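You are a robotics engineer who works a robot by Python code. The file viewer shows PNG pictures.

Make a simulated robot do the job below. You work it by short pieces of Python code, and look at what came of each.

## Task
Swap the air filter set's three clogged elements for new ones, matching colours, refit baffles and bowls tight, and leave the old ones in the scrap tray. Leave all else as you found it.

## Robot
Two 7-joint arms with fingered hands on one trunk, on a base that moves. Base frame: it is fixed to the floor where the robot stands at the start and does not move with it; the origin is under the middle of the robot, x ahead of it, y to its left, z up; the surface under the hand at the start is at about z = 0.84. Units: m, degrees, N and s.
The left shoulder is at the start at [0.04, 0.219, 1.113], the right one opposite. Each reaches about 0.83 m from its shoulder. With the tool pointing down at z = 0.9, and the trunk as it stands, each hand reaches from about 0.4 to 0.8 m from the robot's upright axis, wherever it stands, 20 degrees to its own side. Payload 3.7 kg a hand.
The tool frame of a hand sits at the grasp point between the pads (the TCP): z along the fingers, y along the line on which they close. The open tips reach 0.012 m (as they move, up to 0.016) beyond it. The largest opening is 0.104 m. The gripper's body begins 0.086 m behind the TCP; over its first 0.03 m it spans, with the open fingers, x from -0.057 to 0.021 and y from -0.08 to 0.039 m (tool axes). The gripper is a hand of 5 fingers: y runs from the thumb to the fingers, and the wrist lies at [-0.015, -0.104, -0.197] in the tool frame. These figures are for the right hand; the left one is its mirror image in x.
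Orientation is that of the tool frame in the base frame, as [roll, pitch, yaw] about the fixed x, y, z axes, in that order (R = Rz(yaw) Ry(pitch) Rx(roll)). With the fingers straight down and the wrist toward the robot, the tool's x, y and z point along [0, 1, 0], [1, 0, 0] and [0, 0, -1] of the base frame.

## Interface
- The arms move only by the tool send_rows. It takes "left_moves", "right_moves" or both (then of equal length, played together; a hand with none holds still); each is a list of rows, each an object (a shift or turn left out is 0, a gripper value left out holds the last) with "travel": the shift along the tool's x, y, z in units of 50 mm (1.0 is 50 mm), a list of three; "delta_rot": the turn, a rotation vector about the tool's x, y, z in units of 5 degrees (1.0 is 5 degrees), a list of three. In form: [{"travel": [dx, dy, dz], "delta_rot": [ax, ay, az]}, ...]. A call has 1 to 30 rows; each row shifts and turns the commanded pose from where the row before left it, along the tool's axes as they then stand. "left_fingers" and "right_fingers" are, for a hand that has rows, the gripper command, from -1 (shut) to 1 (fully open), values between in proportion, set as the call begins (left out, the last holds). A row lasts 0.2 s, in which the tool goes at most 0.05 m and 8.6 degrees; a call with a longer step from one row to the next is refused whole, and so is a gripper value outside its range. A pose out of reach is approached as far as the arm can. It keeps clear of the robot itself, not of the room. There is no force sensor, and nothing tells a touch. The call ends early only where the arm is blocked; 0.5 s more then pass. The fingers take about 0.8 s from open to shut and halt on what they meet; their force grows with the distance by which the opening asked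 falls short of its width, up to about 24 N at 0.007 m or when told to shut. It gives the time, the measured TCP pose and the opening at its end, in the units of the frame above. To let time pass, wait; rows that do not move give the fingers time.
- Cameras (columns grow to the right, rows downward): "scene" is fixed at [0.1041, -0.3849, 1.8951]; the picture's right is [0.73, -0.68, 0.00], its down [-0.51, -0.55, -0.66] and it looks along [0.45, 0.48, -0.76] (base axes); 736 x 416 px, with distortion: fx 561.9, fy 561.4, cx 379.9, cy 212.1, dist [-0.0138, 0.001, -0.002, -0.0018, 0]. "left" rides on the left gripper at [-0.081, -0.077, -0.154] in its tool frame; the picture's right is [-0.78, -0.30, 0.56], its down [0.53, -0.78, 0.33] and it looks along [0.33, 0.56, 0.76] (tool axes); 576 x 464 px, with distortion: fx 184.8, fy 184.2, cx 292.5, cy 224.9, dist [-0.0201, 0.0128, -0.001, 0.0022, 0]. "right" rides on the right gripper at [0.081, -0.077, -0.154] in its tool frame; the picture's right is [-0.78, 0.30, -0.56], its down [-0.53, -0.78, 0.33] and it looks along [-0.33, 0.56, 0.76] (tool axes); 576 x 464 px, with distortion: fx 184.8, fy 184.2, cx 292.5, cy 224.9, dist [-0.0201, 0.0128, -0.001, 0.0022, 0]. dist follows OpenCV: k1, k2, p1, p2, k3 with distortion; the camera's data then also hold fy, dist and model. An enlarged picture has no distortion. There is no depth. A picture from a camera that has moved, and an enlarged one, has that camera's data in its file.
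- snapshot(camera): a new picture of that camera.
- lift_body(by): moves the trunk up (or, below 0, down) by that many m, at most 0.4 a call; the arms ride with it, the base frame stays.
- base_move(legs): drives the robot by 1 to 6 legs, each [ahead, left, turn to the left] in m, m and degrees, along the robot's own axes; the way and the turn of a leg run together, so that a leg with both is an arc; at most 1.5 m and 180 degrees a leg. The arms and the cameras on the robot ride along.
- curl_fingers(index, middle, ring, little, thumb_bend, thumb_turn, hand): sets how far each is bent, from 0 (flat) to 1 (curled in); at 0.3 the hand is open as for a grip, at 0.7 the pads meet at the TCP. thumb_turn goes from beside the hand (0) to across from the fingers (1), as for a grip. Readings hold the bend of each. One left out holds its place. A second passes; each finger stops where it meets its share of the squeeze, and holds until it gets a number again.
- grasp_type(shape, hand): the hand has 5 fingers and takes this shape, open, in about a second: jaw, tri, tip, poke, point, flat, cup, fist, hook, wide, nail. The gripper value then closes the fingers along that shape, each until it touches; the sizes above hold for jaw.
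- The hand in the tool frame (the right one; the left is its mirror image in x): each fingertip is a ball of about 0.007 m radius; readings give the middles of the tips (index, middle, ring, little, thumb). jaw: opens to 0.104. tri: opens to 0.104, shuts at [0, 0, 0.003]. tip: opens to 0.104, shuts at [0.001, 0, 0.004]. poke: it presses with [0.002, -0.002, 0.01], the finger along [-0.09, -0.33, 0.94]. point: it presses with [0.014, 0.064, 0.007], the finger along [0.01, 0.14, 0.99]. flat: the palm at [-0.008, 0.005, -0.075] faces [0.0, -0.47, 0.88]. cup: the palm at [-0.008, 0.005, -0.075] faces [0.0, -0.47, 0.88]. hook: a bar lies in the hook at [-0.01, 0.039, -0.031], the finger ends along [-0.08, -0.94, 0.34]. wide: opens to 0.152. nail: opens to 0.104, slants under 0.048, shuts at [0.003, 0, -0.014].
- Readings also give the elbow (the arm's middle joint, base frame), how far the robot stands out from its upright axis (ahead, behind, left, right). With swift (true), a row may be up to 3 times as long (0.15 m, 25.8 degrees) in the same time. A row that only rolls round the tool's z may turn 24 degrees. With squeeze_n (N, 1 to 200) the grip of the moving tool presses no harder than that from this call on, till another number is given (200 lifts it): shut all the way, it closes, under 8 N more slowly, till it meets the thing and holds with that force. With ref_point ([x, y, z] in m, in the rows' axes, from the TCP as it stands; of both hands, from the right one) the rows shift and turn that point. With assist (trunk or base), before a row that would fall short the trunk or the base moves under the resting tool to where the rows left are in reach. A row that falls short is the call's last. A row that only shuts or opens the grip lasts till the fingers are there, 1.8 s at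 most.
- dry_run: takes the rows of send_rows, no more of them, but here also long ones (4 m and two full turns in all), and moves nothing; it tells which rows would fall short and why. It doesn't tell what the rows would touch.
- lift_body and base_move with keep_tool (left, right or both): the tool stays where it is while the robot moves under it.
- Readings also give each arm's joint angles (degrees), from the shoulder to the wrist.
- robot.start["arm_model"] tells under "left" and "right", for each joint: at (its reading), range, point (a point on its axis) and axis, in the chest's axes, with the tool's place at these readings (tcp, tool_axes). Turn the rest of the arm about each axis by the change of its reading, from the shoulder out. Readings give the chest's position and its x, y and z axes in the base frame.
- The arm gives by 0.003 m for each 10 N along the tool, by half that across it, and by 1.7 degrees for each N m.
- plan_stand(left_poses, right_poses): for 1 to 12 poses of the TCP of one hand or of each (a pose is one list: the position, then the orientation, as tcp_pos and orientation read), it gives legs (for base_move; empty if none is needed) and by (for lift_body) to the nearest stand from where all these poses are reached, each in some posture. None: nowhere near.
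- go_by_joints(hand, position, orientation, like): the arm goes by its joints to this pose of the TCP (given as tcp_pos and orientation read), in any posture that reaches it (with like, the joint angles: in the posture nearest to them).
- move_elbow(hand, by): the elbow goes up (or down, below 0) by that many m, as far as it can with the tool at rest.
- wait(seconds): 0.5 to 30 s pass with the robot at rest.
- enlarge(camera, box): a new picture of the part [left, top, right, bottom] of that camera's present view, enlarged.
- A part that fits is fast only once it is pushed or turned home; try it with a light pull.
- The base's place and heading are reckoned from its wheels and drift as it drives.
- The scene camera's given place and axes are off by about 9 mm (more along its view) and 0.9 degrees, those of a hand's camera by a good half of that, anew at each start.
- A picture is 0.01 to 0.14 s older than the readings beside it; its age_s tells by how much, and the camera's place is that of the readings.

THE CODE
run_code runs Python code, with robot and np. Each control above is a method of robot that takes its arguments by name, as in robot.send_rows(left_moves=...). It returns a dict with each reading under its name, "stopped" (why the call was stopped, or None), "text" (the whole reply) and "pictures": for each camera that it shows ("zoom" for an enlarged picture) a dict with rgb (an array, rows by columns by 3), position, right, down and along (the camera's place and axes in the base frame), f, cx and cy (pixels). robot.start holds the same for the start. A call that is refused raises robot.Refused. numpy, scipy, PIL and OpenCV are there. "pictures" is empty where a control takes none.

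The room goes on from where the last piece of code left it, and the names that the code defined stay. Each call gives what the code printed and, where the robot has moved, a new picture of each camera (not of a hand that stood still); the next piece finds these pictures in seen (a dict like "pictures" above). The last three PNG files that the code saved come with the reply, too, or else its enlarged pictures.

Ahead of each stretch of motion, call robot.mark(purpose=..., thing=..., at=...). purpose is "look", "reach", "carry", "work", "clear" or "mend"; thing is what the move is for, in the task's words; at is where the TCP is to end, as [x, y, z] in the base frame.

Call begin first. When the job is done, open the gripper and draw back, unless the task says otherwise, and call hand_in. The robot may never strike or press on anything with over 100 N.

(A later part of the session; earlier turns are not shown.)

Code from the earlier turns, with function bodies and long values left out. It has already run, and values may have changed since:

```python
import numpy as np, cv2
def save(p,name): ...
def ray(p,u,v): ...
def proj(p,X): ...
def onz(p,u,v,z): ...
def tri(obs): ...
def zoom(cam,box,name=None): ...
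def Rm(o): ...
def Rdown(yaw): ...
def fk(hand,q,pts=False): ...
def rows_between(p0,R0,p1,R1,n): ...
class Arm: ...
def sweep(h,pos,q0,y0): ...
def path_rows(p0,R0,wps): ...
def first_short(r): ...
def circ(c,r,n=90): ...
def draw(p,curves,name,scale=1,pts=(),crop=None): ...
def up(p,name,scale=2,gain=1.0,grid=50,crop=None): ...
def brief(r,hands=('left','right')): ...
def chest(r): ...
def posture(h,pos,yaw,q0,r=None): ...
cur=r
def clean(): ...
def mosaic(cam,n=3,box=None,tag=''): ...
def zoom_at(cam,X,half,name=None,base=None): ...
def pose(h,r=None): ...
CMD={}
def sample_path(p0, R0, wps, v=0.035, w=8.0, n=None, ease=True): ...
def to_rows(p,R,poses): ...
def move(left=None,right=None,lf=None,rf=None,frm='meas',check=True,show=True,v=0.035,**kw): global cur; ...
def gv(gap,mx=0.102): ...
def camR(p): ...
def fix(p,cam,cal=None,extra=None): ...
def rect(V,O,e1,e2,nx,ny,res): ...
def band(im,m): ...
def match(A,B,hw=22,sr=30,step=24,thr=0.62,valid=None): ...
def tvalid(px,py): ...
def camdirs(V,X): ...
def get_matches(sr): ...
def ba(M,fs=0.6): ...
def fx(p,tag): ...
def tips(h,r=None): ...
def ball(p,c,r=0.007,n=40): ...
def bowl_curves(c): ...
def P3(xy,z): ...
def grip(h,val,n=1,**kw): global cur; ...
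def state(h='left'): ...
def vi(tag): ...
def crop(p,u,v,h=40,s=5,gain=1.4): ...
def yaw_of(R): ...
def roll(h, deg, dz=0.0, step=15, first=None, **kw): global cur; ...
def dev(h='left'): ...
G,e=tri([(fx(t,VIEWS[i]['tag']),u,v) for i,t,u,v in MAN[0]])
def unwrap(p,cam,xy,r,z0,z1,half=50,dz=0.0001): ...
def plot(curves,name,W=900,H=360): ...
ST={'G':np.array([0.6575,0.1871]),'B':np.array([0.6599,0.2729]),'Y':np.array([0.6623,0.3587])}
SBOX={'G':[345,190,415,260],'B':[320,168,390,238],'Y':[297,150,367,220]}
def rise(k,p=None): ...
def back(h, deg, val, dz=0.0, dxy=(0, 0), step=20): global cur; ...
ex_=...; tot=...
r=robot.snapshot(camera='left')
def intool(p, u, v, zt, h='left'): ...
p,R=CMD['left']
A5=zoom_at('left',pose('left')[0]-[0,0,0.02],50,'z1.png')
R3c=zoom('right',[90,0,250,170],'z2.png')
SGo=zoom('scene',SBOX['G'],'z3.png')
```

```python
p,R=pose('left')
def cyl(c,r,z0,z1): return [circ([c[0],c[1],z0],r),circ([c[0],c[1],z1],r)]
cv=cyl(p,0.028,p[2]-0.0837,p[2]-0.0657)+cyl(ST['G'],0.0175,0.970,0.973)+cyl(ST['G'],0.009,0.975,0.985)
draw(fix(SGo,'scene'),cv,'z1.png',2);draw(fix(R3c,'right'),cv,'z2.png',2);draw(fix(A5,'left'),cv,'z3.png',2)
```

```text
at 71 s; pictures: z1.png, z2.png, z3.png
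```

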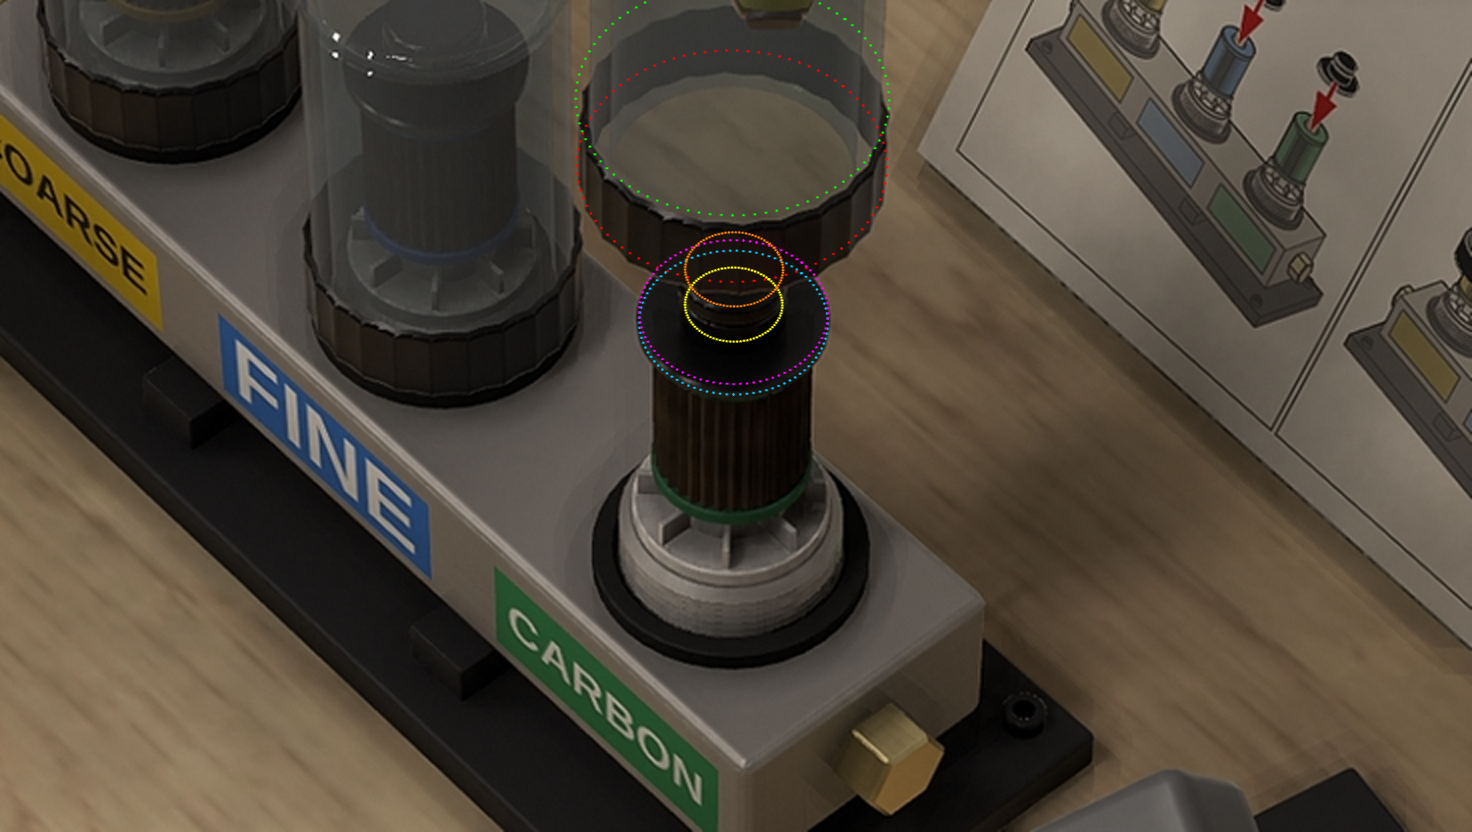

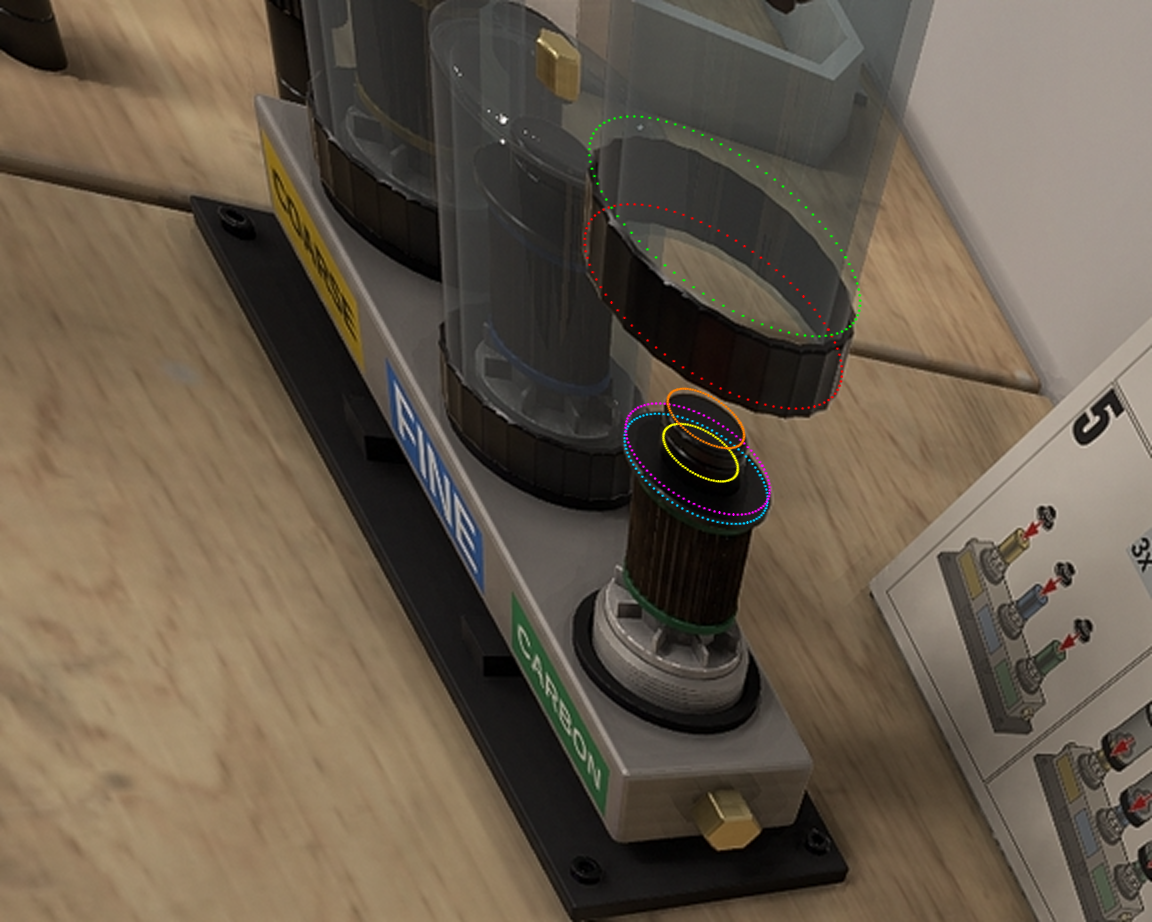

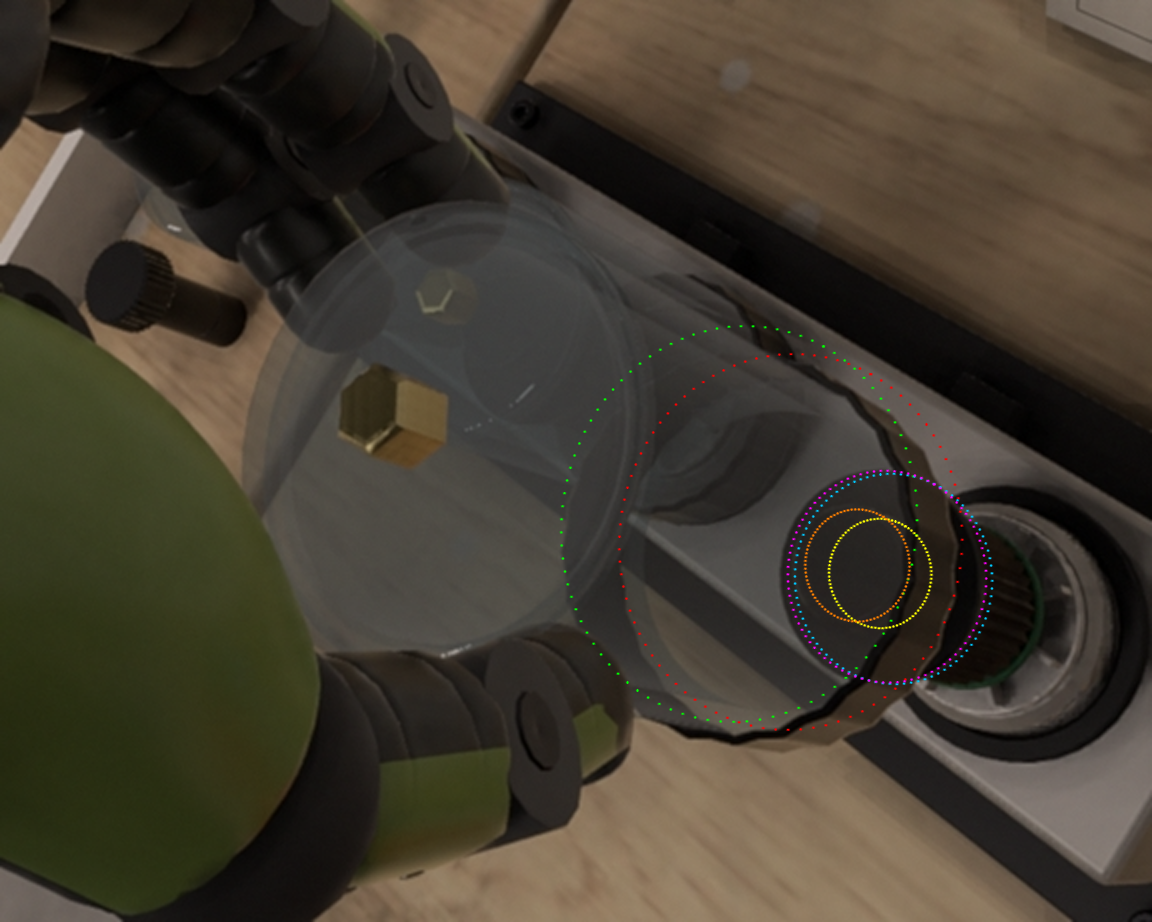

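```python
PARK={'G':np.array([0.535,0.175]),'B':np.array([0.535,0.265]),'Y':np.array([0.535,0.355])}
move(left=[(P3(PARK['G']+[0.05,0],1.085),Rdown(115)),(P3(PARK['G'],1.0),Rdown(85)),(P3(PARK['G'],0.945),Rdown(75),0.028),(P3(PARK['G'],0.9265),Rdown(75),0.008)],frm='cmd');state();print(dev())
p,R=pose('left');cv=cyl(p,0.028,0.843,0.861)
draw(fix(zoom_at('scene',P3(p,0.88),40),'scene'),cv,'z1.png',1);draw(fix(zoom_at('left',P3(p,0.88),50),'left'),cv,'z2.png',1)
```

```text
t 74.3 stopped None
  left [0.5346, 0.1728, 0.929] [-179.7, 0.3, 75.3] gap 0.0369 q [103.5, 26.5, -99.7, 119.3, 61.3, -74.4, 84.7] elb [0.4157, 0.5051, 1.1751]
74.3 left [0.5346, 0.1728, 0.929] [-179.7, 0.3, 75.3] gap 0.0369 tips [[-8.5, 26.6, 4.8], [8.6, 26.6, 4.0], [-0.7, -30.7, 2.6]] q [103.5, 26.5, -99.7, 119.3, 61.3, -74.4, 84.7]
(array([-0.4, -2.2,  2.5]), array([-0.21,  0.37,  0.3 ]))
at 74 s; pictures: scene, left, z1.png, z2.png
```

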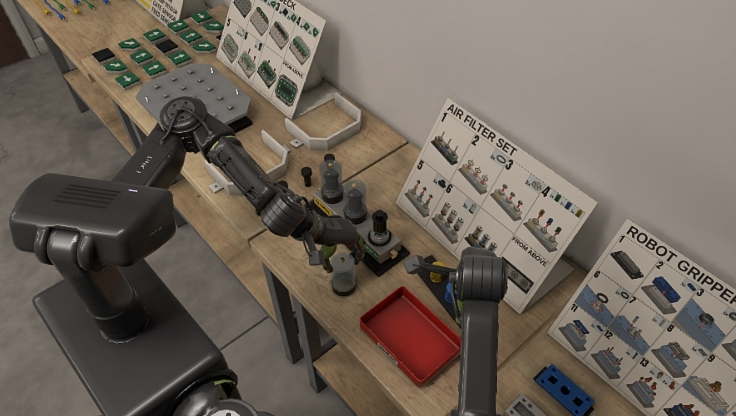

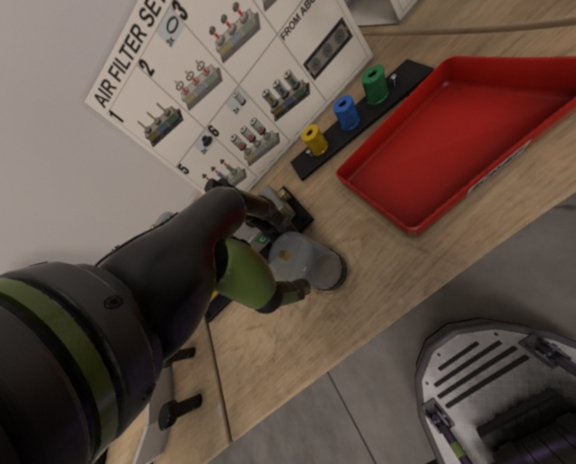

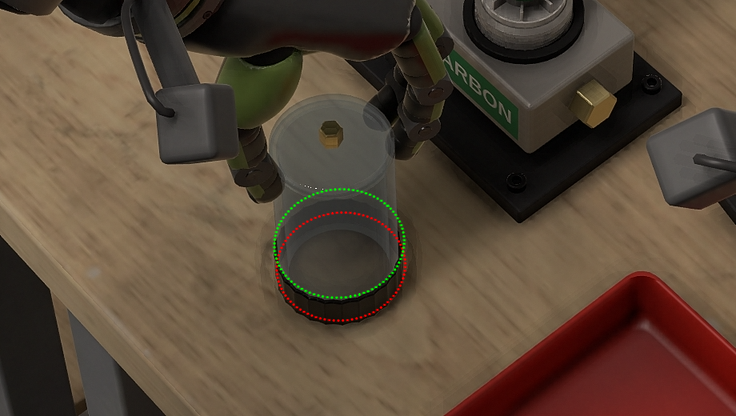

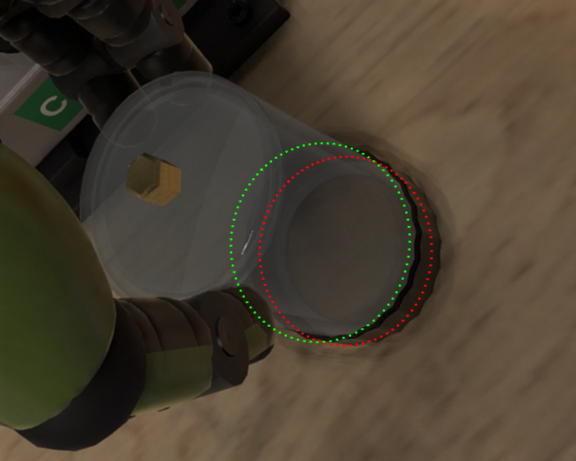

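```python
ST={'G':np.array([0.6577,0.1872]),'B':np.array([0.6601,0.2730]),'Y':np.array([0.6625,0.3588])}
def goto(h,wps,val=None,hold=0,frm='cmd',**kw):
    # hold: rows at rest first, so the fingers can open
    global cur
    p,R=CMD[h] if frm=='cmd' else pose(h)
    poses=[(p,R)]*hold+sample_path(p,R,wps);rows=to_rows(p,R,poses)
    d=robot.dry_run(**{h+'_moves':rows})
    if 'fall short' in d['text']: print(d['text'][:400]);raise RuntimeError('short')
    a={h+'_moves':rows}
    if val is not None: a[h+'_fingers']=val
    cur=robot.send_rows(**a,**kw);CMD[h]=poses[-1]
    if cur['stopped']: print(cur['text']);raise RuntimeError('stopped')
    state(h);print('  dev',*dev(h))
robot.mark(purpose='clear',thing="carbon station's bowl",at=[0.535,0.175,0.985])
goto('left',[(P3(PARK['G'],0.985),Rdown(72),0.025)],val=gv(0.066),hold=2)
robot.mark(purpose='reach',thing="fine station's bowl",at=[0.660,0.273,0.988])
goto('left',[(P3([0.56,0.21],1.04),Rdown(52)),(P3(ST['B']-[0.001,0],1.04),Rdown(5)),(P3(ST['B']-[0.001,0],1.02),Rdown(-8))])
Bh=P3(ST['B'],1.008)
q=fix(zoom_at('left',Bh,45),'left');draw(q,bowl_curves(Bh)[:1]+[ball(q,t) for t in tips('left')[[0,1,4]]],'z1.png',1,pts=[Bh])
```

```text
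77.4 left [0.5381, 0.1726, 0.9879] [-179.8, -0.1, 72.1] gap 0.0665 tips [[-9.2, 40.5, 3.7], [9.0, 41.3, 4.4], [0.0, -41.7, 2.7]] q [109.8, 27.5, -95.4, 117.1, 71.0, -74.7, 76.7]
  dev [ 3.1 -2.4  2.9] [0.16 0.16 0.1 ]
80.1 left [0.6596, 0.2725, 1.0205] [179.5, 0.3, -7.6] gap 0.0665 tips [[-9.2, 40.5, 3.7], [9.0, 41.3, 4.4], [0.0, -41.7, 2.7]] q [95.3, 24.6, -75.3, 54.1, 118.3, -90.6, -63.4]
  dev [ 0.5 -0.5  0.5] [-0.45  0.37  0.4 ]
at 80 s; pictures: scene, left, z1.png
```

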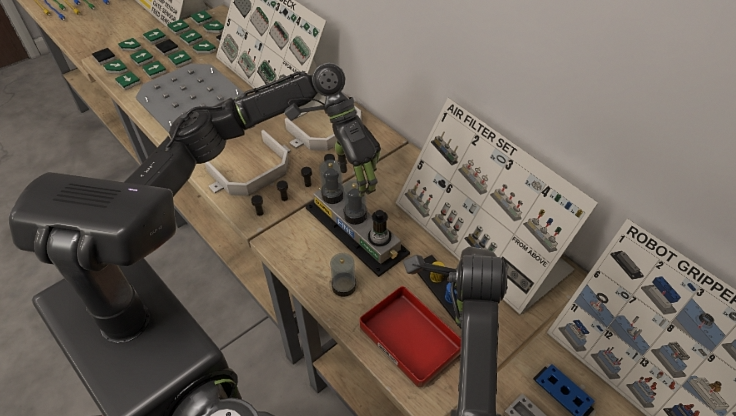

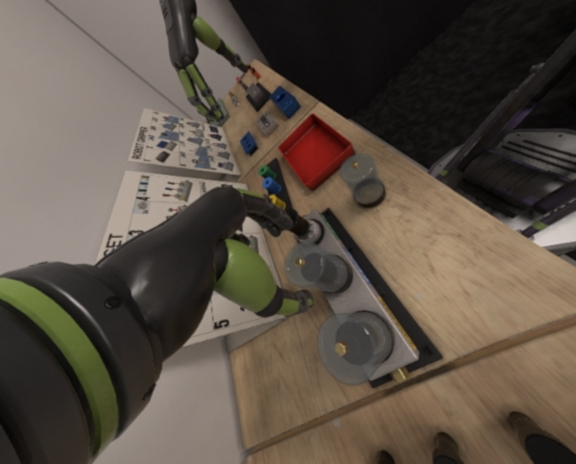

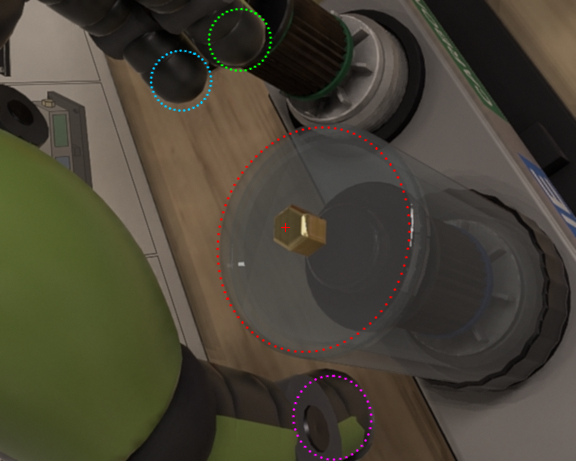

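```python
def unscrew_bowl(k,y0,span,n,i0=0,tot=0):
    for i in range(i0,n):
        if i>0: back('left',-span,gv(0.061))
        grip('left',-1)
        roll('left',span,span/360*0.002+(0.002 if i==n-1 else 0),step=17);tot+=span
        a,b,p=rise(k);state();print('  ',*dev(),'turned',tot,'rise',a,b,'expected',round(tot/180,1));save(p,'z1.png')
        if cur['stopped'] or (b>0.8 and abs(a-tot/180)>0.5): break
goto('left',[(P3(ST['B']-[0.001,0],0.988),Rdown(-15),0.018)],val=gv(0.062))
robot.mark(purpose='work',thing="fine station's bowl",at=[0.660,0.273,0.996])
grip('left',-1);state()
roll('left',186,0.001,step=17);state();print(dev(),rise('B')[:2])
zoom_at('left',Bh,45,'z1.png');zoom('scene',SBOX['B'],'z2.png')
```

```text
81.2 left [0.6617, 0.2727, 0.9879] [179.8, 0.0, -14.9] gap 0.0623 tips [[-8.7, 39.0, 4.2], [9.6, 38.9, 4.7], [0.5, -39.3, 3.3]] q [94.1, 22.5, -78.7, 50.2, 120.6, -91.9, -73.0]
  dev [ 2.6 -0.3 -0.1] [-0.19  0.05  0.1 ]
82.8 left [0.6619, 0.2731, 0.9878] [179.7, 0.0, -14.8] gap 0.0397 tips [[-8.9, 29.0, 4.2], [10.2, 26.9, 4.0], [-0.4, -30.0, 3.3]] q [94.1, 22.5, -78.7, 50.3, 120.6, -91.9, -72.9]
85.6 left [0.6597, 0.273, 0.9891] [-180.0, 0.1, 170.9] gap 0.0383 tips [[-8.9, 29.0, 4.2], [10.2, 28.4, 3.5], [1.3, -29.8, 3.9]] q [109.2, 6.5, -107.3, 64.3, 86.2, -110.8, 131.0]
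(array([0.6, 0. , 0.1]), array([-0.02, -0.1 , -0.1 ])) (np.float64(1.0), np.float64(0.98))
at 86 s; pictures: scene, left, z1.png, z2.png
```

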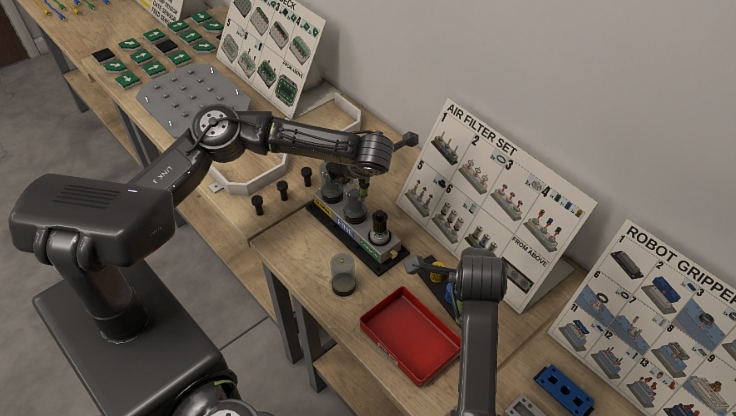

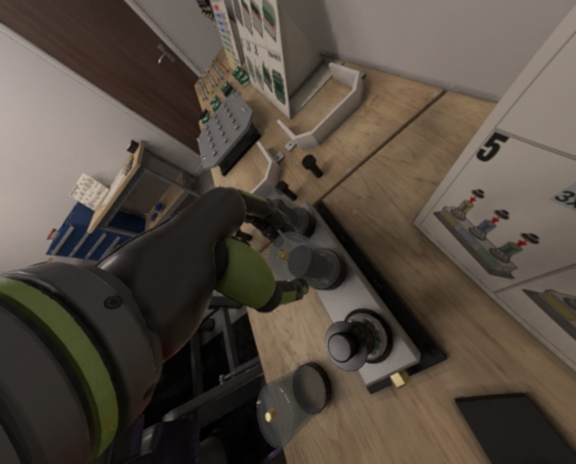

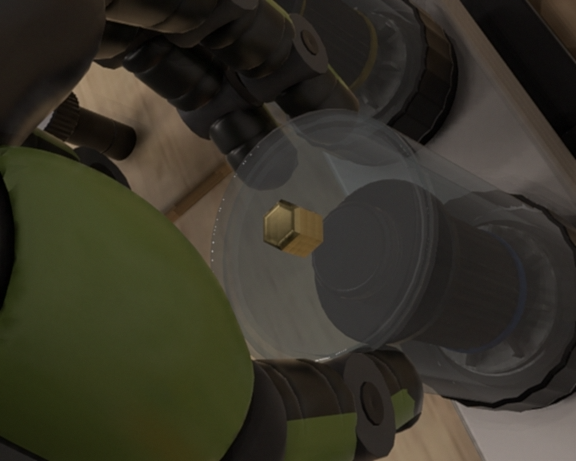

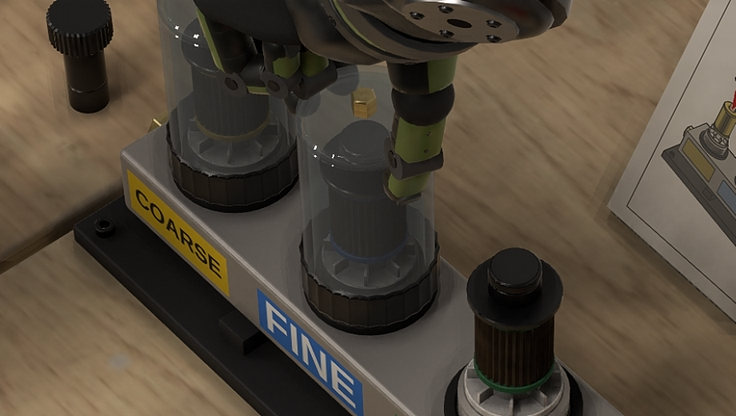

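```python
unscrew_bowl('B',-15,186,6,i0=1,tot=186)
zoom_at('left',Bh,45,'z2.png')
```

```text
93.8 left [0.6623, 0.2728, 0.9912] [179.8, 0.2, 171.0] gap 0.0384 tips [[-8.8, 27.2, 4.0], [9.3, 28.1, 3.5], [0.0, -30.1, 3.7]] q [110.4, 5.9, -109.2, 63.9, 87.7, -109.8, 130.8]
   [ 3.2 -0.2  1.2] [ 0.17 -0.23  0.  ] turned 372 rise 2.1 0.96 expected 2.1
101.5 left [0.6626, 0.2749, 0.9946] [179.9, 0.3, 171.5] gap 0.0383 tips [[-9.1, 26.1, 4.6], [8.3, 27.0, 4.3], [-0.2, -31.5, 3.2]] q [111.8, 5.4, -111.5, 63.5, 90.0, -108.6, 130.8]
   [3.5 1.9 3.5] [ 0.05 -0.31  0.5 ] turned 558 rise 3.1 0.93 expected 3.1
109.6 left [0.6615, 0.2761, 0.9938] [-180.0, 0.1, 171.2] gap 0.0382 tips [[-8.8, 25.9, 3.9], [10.2, 25.7, 4.0], [-0.6, -31.8, 2.1]] q [112.4, 5.3, -112.7, 63.5, 91.1, -107.9, 130.4]
   [2.4 3.1 1.7] [-0.02 -0.1   0.2 ] turned 744 rise 4.1 0.93 expected 4.1
117.3 left [0.6618, 0.2759, 0.9947] [179.9, -0.1, 171.4] gap 0.0378 tips [[-8.7, 26.2, 4.3], [10.3, 26.0, 3.4], [-0.5, -32.5, 3.3]] q [114.2, 4.3, -116.2, 63.4, 94.5, -106.1, 130.2]
   [2.7 2.9 1.6] [0.11 0.08 0.4 ] turned 930 rise 5.1 0.94 expected 5.2
125.1 left [0.6604, 0.2715, 0.9982] [179.9, -0.1, 171.1] gap 0.0381 tips [[-9.1, 26.7, 3.6], [9.0, 25.6, 2.8], [-0.9, -31.6, 3.0]] q [115.6, 3.6, -117.9, 63.3, 96.5, -105.1, 130.0]
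   [ 1.3 -1.5  2. ] [0.11 0.08 0.1 ] turned 1116 rise 6.4 0.71 expected 6.2
at 125 s; pictures: scene, left, z1.png, z2.png
```

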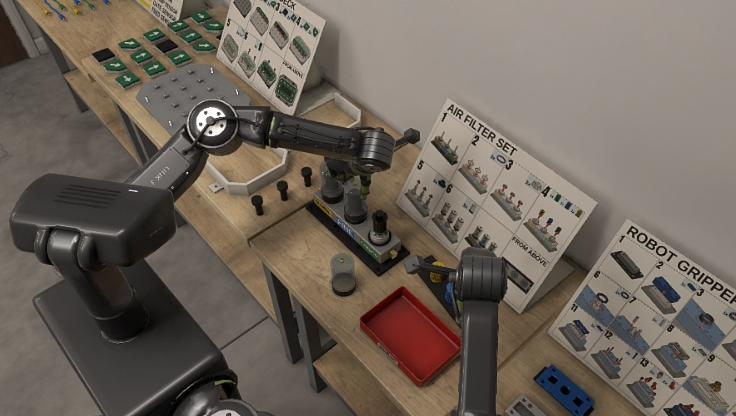

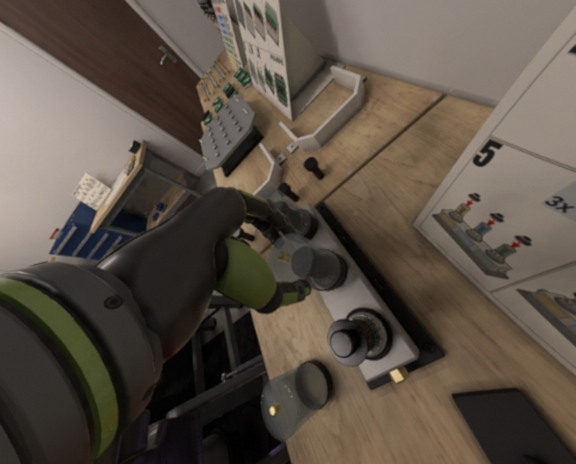

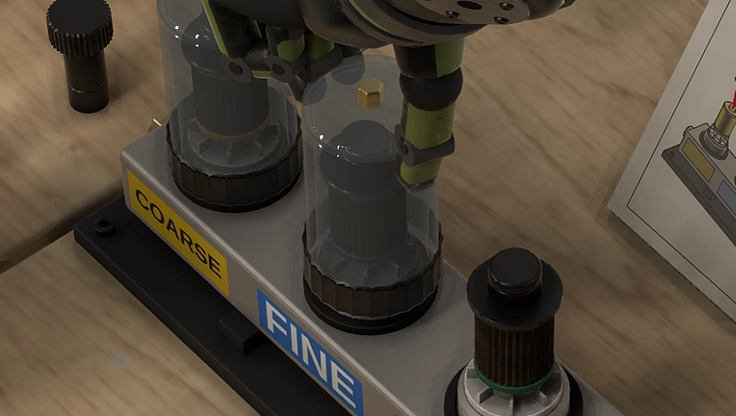

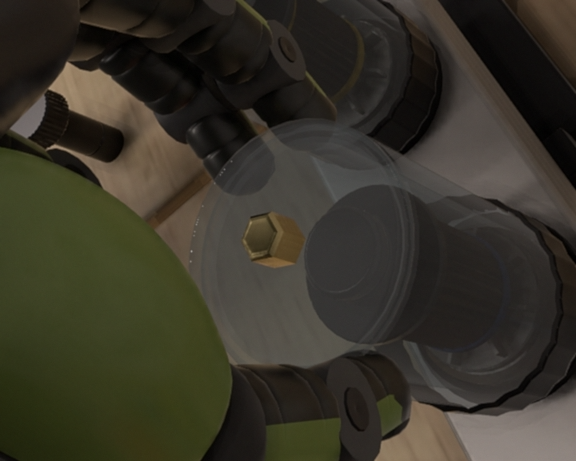

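```python
def lift_bowl(k,d):
    p,R=CMD['left']
    robot.mark(purpose='carry',thing={'G':'carbon','B':'fine','Y':'coarse'}[k]+" station's bowl",at=[*map(float,PARK[k]),0.927])
    goto('left',[(p+[d[0],d[1],0.012],R,0.007),(p+[d[0],d[1],0.092],R,0.025)])
lift_bowl('B',(-0.0005,0.003))
p,R=pose('left');cv=cyl(p,0.028,p[2]-0.0837,p[2]-0.0657)
draw(fix(zoom_at('scene',p-[0,0,0.1],45),'scene'),cv,'z1.png',1);draw(fix(zoom_at('left',p-[0,0,0.05],50),'left'),cv,'z2.png',1)
```

```text
127.4 left [0.6606, 0.2737, 1.0888] [-180.0, -0.2, 171.1] gap 0.038 tips [[-9.1, 26.7, 3.6], [9.0, 25.6, 2.8], [0.2, -31.8, 3.0]] q [122.7, 1.4, -116.3, 54.1, 98.7, -111.8, 119.9]
  dev [ 2.  -2.3  0.6] [0.03 0.2  0.1 ]
at 127 s; pictures: scene, left, z1.png, z2.png
```

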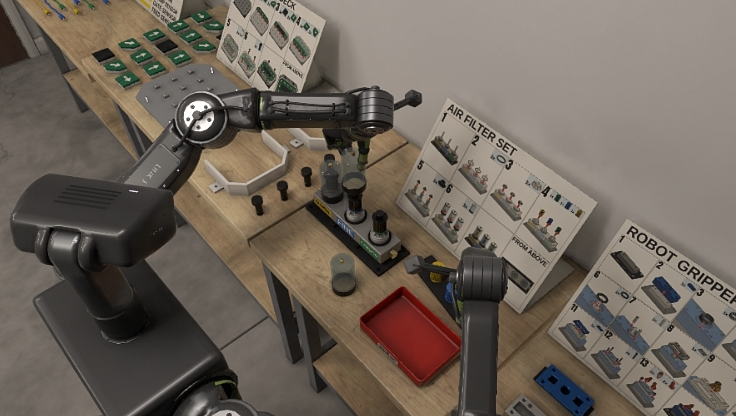

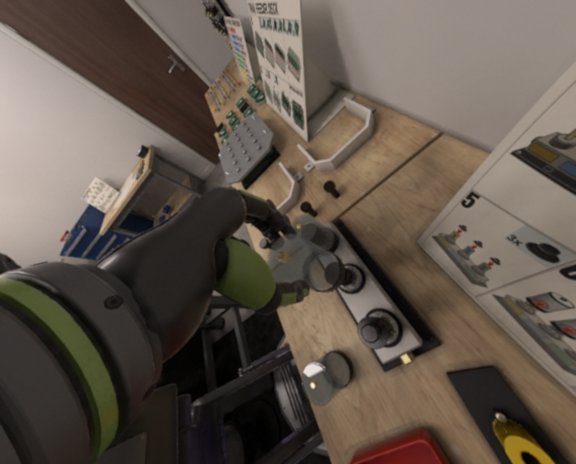

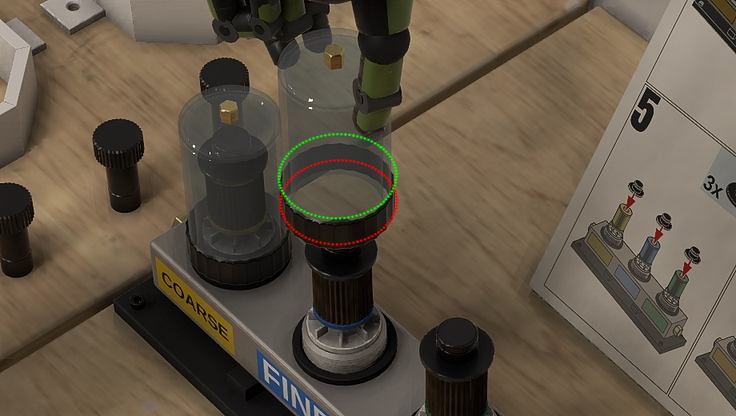

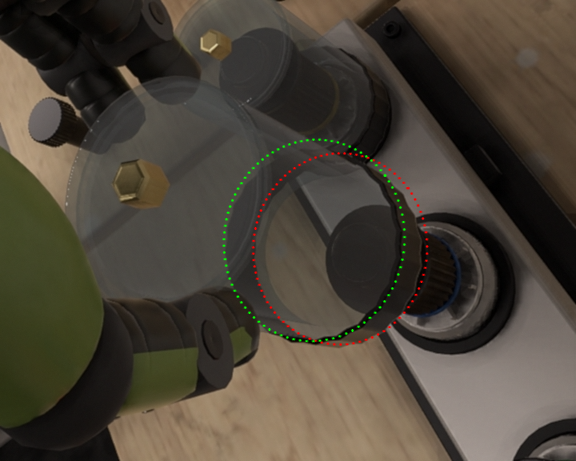

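```python
def park(k):
    goto('left',[(P3(PARK[k]+[0.05,0],1.08),Rdown(125)),(P3(PARK[k],1.0),Rdown(85)),(P3(PARK[k],0.945),Rdown(75),0.028),(P3(PARK[k],0.9255),Rdown(75),0.008)])
    p,R=pose('left');cv=cyl(p,0.028,0.843,0.861)
    draw(fix(zoom_at('scene',P3(p,0.88),40),'scene'),cv,'z1.png',1);draw(fix(zoom_at('left',P3(p,0.88),50),'left'),cv,'z2.png',1)
park('B')
```

```text
131.0 left [0.5364, 0.2652, 0.9285] [-179.8, 0.1, 74.9] gap 0.038 tips [[-9.1, 26.7, 3.6], [9.0, 25.6, 2.8], [0.2, -31.8, 2.6]] q [115.0, 41.6, -115.0, 126.7, 62.0, -61.1, 80.1]
  dev [1.4 0.2 3. ] [-0.04  0.22 -0.1 ]
at 131 s; pictures: scene, left, z1.png, z2.png
```

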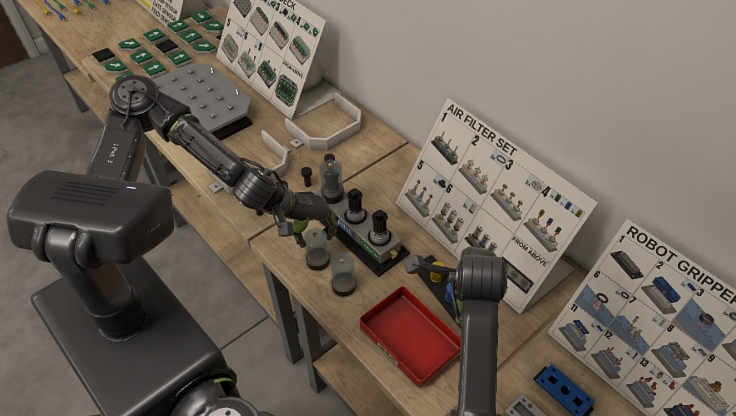

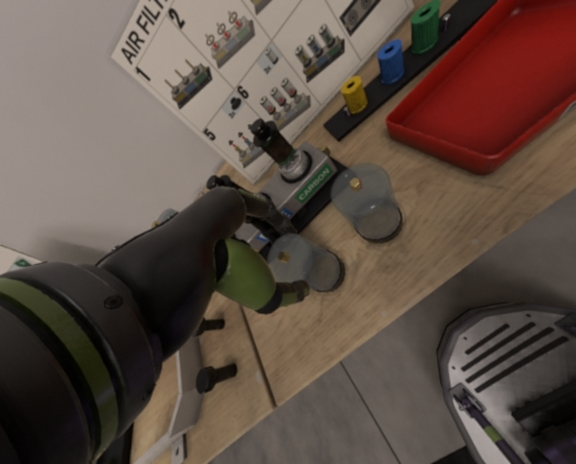

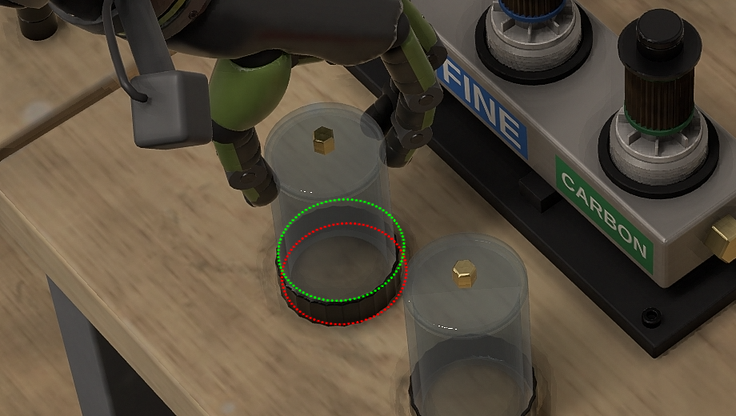

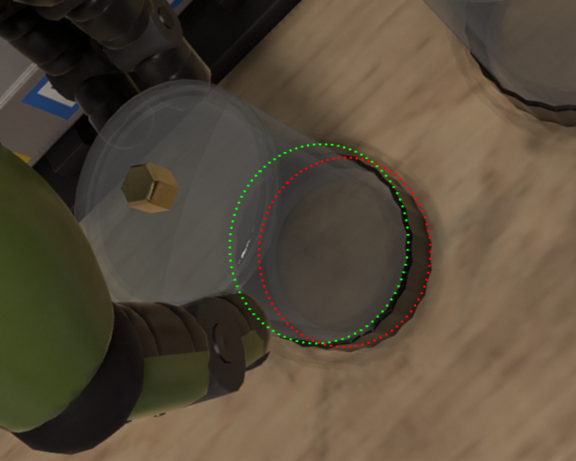

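```python
robot.mark(purpose='clear',thing="fine station's bowl",at=[0.535,0.265,0.985])
goto('left',[(P3(PARK['B'],0.985),Rdown(72),0.025)],val=gv(0.066),hold=2)
robot.mark(purpose='reach',thing="coarse station's bowl",at=[0.6625,0.3588,0.988])
goto('left',[(P3([0.56,0.30],1.04),Rdown(52)),(P3(ST['Y']-[0.0015,0],1.04),Rdown(5)),(P3(ST['Y']-[0.0015,0],1.02),Rdown(-8))])
Yh=P3(ST['Y'],1.008)
q=fix(zoom_at('left',Yh,45),'left');draw(q,bowl_curves(Yh)[:1]+[ball(q,t) for t in tips('left')[[0,1,4]]],'z1.png',1,pts=[Yh])
p,R=CMD['left']
print(robot.dry_run(left_moves=path_rows(p,R,[(P3(ST['Y'],0.988),Rdown(-15),2)])+[{'delta_rot':[0,0,-3.1]}]*12+[{'delta_rot':[0,0,3.1]}]*12)['text'][:300])
```

```text
133.8 left [0.5357, 0.2631, 0.9862] [179.9, 0.2, 71.9] gap 0.0665 tips [[-8.9, 41.2, 3.0], [7.8, 40.8, 3.3], [-0.4, -42.1, 3.1]] q [122.3, 43.1, -111.5, 125.0, 74.3, -61.2, 70.1]
  dev [ 0.7 -1.9  1.2] [-0.22 -0.03 -0.1 ]
136.5 left [0.6627, 0.3579, 1.0219] [179.6, 0.1, -8.3] gap 0.0665 tips [[-8.9, 41.2, 3.0], [7.8, 40.8, 3.3], [-0.4, -42.1, 3.1]] q [102.4, 32.1, -92.3, 50.4, 132.1, -91.4, -76.0]
  dev [ 1.7 -0.9  1.9] [-0.38  0.16 -0.3 ]
every row is in reach
left fingertips at the last pose, as now bent (base frame): [[0.644, 0.32, 0.986], [0.661, 0.316, 0.986], [0.69, 0.358, 1.046], [0.702, 0.357, 1.052], [0.674, 0.398, 0.987]]
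at 136 s; pictures: scene, left, z1.png
```

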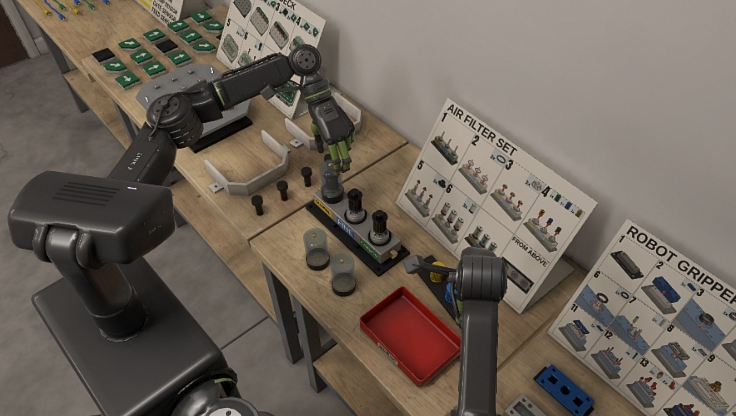

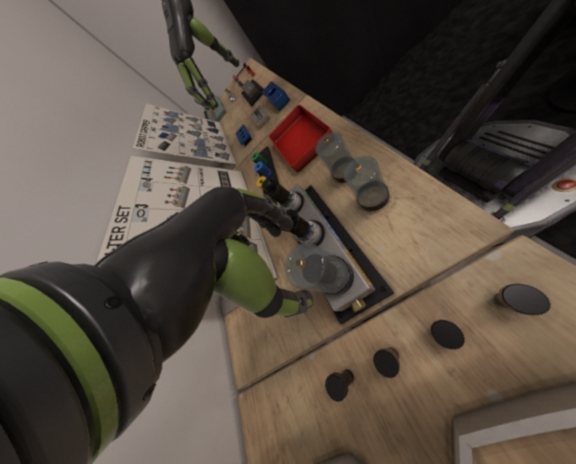

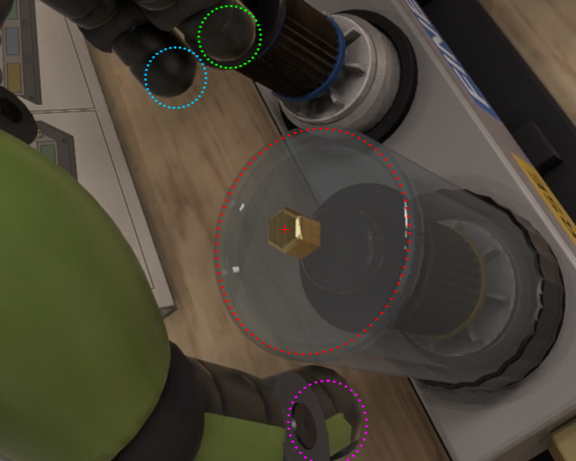

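```python
goto('left',[(P3(ST['Y']-[0.002,-0.0003],0.987),Rdown(-10),0.018)],val=gv(0.062))
robot.mark(purpose='work',thing="coarse station's bowl",at=[0.6625,0.3588,0.996])
unscrew_bowl('Y',-10,186,6)
zoom_at('left',Yh,45,'z2.png')
```

```text
137.5 left [0.6627, 0.3578, 0.9892] [179.7, 0.2, -9.8] gap 0.0619 tips [[-9.5, 38.1, 3.5], [7.9, 37.8, 3.9], [-0.1, -38.9, 3.3]] q [98.9, 32.6, -91.8, 51.8, 130.5, -89.7, -78.6]
  dev [ 2.2 -1.3  2.2] [-0.26  0.25  0.2 ]
141.8 left [0.663, 0.36, 0.9903] [-179.8, 0.3, 176.0] gap 0.0389 tips [[-9.2, 28.8, 3.7], [9.5, 27.9, 5.1], [-1.3, -29.5, 3.2]] q [117.1, 15.0, -122.6, 70.9, 95.3, -101.4, 131.0]
   [2.5 0.9 2.3] [-0.22 -0.29 -0.  ] turned 186 rise 0.9 0.91 expected 1.0
149.6 left [0.6638, 0.3613, 0.9926] [179.7, 0.2, 176.3] gap 0.0383 tips [[-8.4, 26.8, 4.4], [6.9, 28.2, 4.7], [-1.9, -30.5, 3.5]] q [115.8, 15.3, -120.1, 70.5, 93.1, -103.5, 131.2]
   [3.3 2.2 3.5] [ 0.29 -0.22  0.3 ] turned 372 rise 2.3 0.85 expected 2.1
157.9 left [0.6637, 0.3608, 0.9926] [179.9, 0.4, 176.1] gap 0.0376 tips [[-10.2, 25.3, 3.9], [6.9, 28.4, 3.4], [-2.5, -29.9, 2.9]] q [114.5, 16.3, -117.4, 70.6, 90.9, -104.8, 131.0]
   [3.2 1.7 2.5] [ 0.07 -0.41  0.1 ] turned 558 rise 3.1 0.92 expected 3.1
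165.8 left [0.6638, 0.3603, 0.9933] [179.9, 0.3, 176.2] gap 0.0369 tips [[-9.3, 25.9, 4.3], [9.1, 25.5, 3.9], [-1.3, -31.2, 3.0]] q [113.1, 16.8, -114.3, 70.1, 88.7, -107.1, 130.6]
   [3.3 1.2 2.2] [ 0.08 -0.31  0.2 ] turned 744 rise 4.1 0.93 expected 4.1
173.6 left [0.6631, 0.3602, 0.9944] [-179.8, 0.1, 176.2] gap 0.0388 tips [[-9.2, 26.5, 4.2], [8.0, 27.8, 4.0], [-2.8, -31.4, 3.1]] q [114.6, 16.4, -117.0, 70.4, 91.1, -105.4, 130.7]
   [2.6 1.1 2.2] [-0.21 -0.09  0.2 ] turned 930 rise 5.1 0.95 expected 5.2
182.3 left [0.6628, 0.3574, 0.9978] [179.7, 0.0, 175.9] gap 0.0385 tips [[-8.7, 26.5, 5.0], [9.8, 26.4, 4.5], [-1.2, -30.8, 3.0]] q [115.7, 15.5, -118.6, 70.1, 92.5, -104.9, 130.3]
   [ 2.3 -1.7  2.6] [ 0.3  -0.02 -0.1 ] turned 1116 rise 6.3 0.83 expected 6.2
at 182 s; pictures: scene, left, z1.png, z2.png
```

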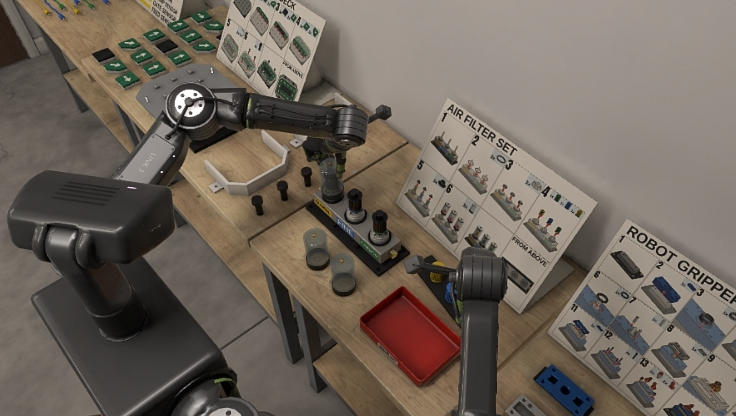

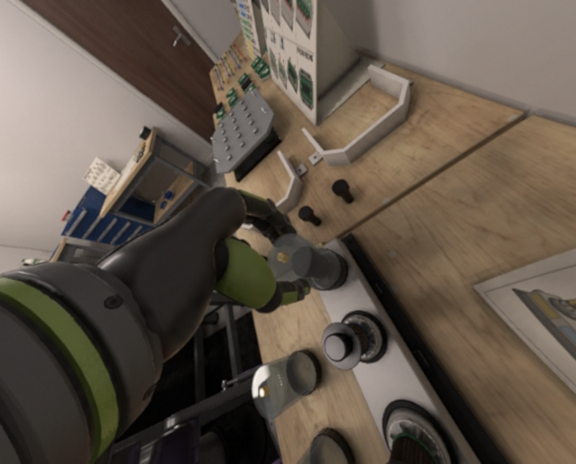

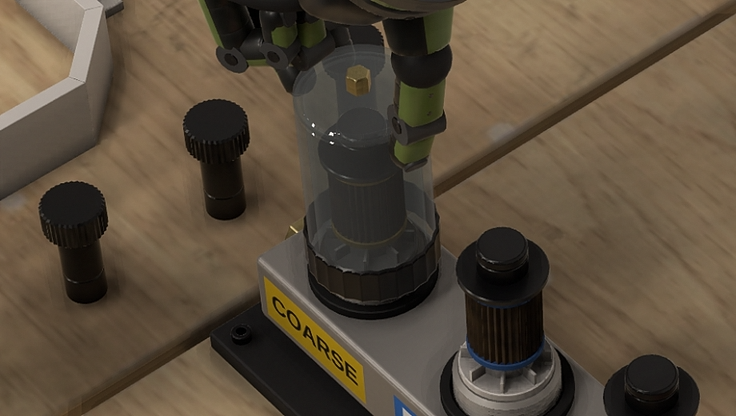

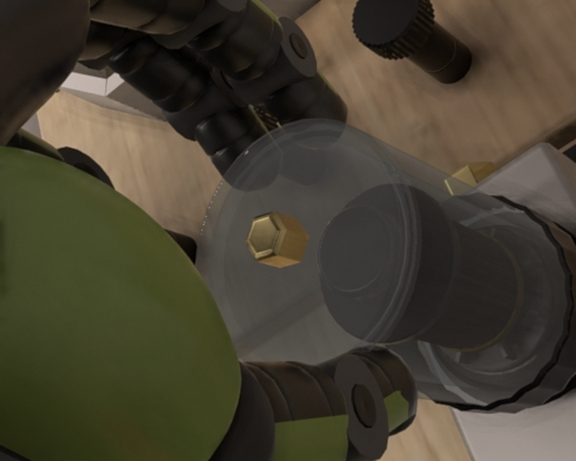

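```python
lift_bowl('Y',(-0.0005,0.003))
p,R=pose('left');cv=cyl(p,0.028,p[2]-0.0845,p[2]-0.0665)
draw(fix(zoom_at('scene',p-[0,0,0.1],45),'scene'),cv,'z1.png',1);draw(fix(zoom_at('left',p-[0,0,0.05],50),'left'),cv,'z2.png',1)
```

```text
183.9 left [0.6618, 0.3607, 1.091] [180.0, -0.1, 175.8] gap 0.039 tips [[-8.7, 26.5, 5.0], [9.8, 26.4, 4.5], [-0.5, -31.0, 3.2]] q [123.0, 13.3, -116.8, 61.6, 94.8, -111.7, 120.4]
  dev [ 1.8 -1.4  3.8] [ 0.01  0.1  -0.2 ]
at 184 s; pictures: scene, left, z1.png, z2.png
```

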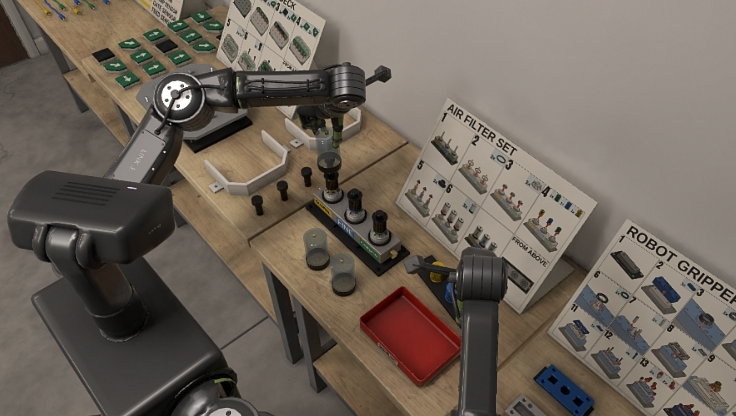

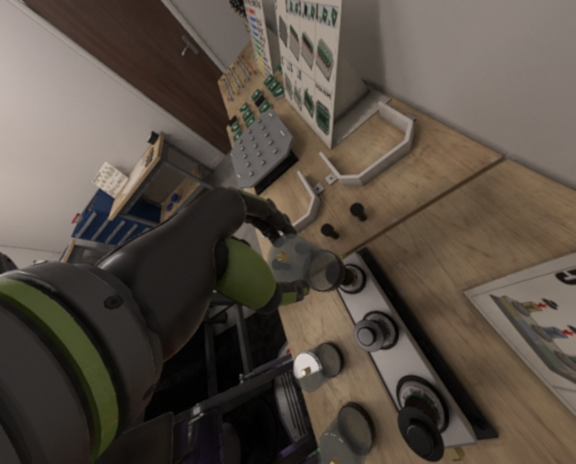

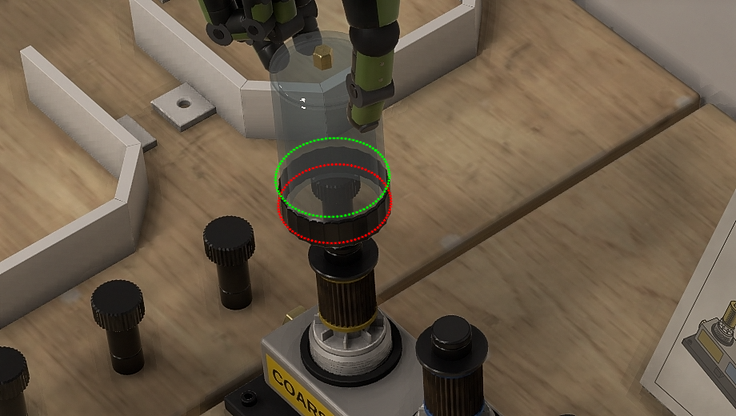

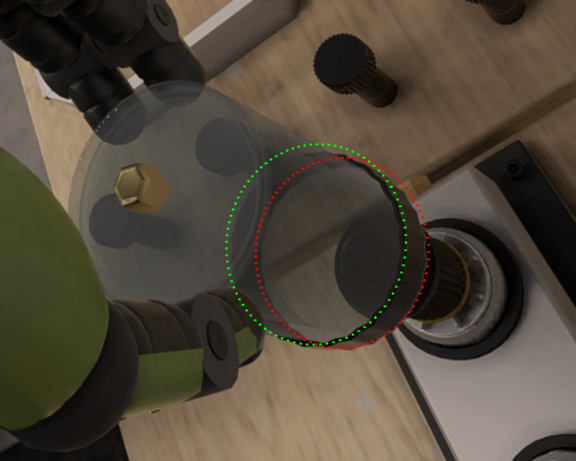

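```python
park('Y')
Lb=zoom_at('left',P3(ST['B'],0.96),39,'z3.png')
```

```text
187.7 left [0.5349, 0.3535, 0.9289] [-179.8, 0.0, 75.2] gap 0.039 tips [[-8.7, 26.5, 5.0], [9.8, 26.4, 4.5], [-0.5, -31.0, 3.2]] q [116.0, 60.1, -116.9, 128.8, 64.2, -57.9, 62.9]
  dev [-0.1 -1.5  3.4] [0.05 0.19 0.2 ]
at 188 s; pictures: scene, left, z1.png, z2.png, z3.png
```

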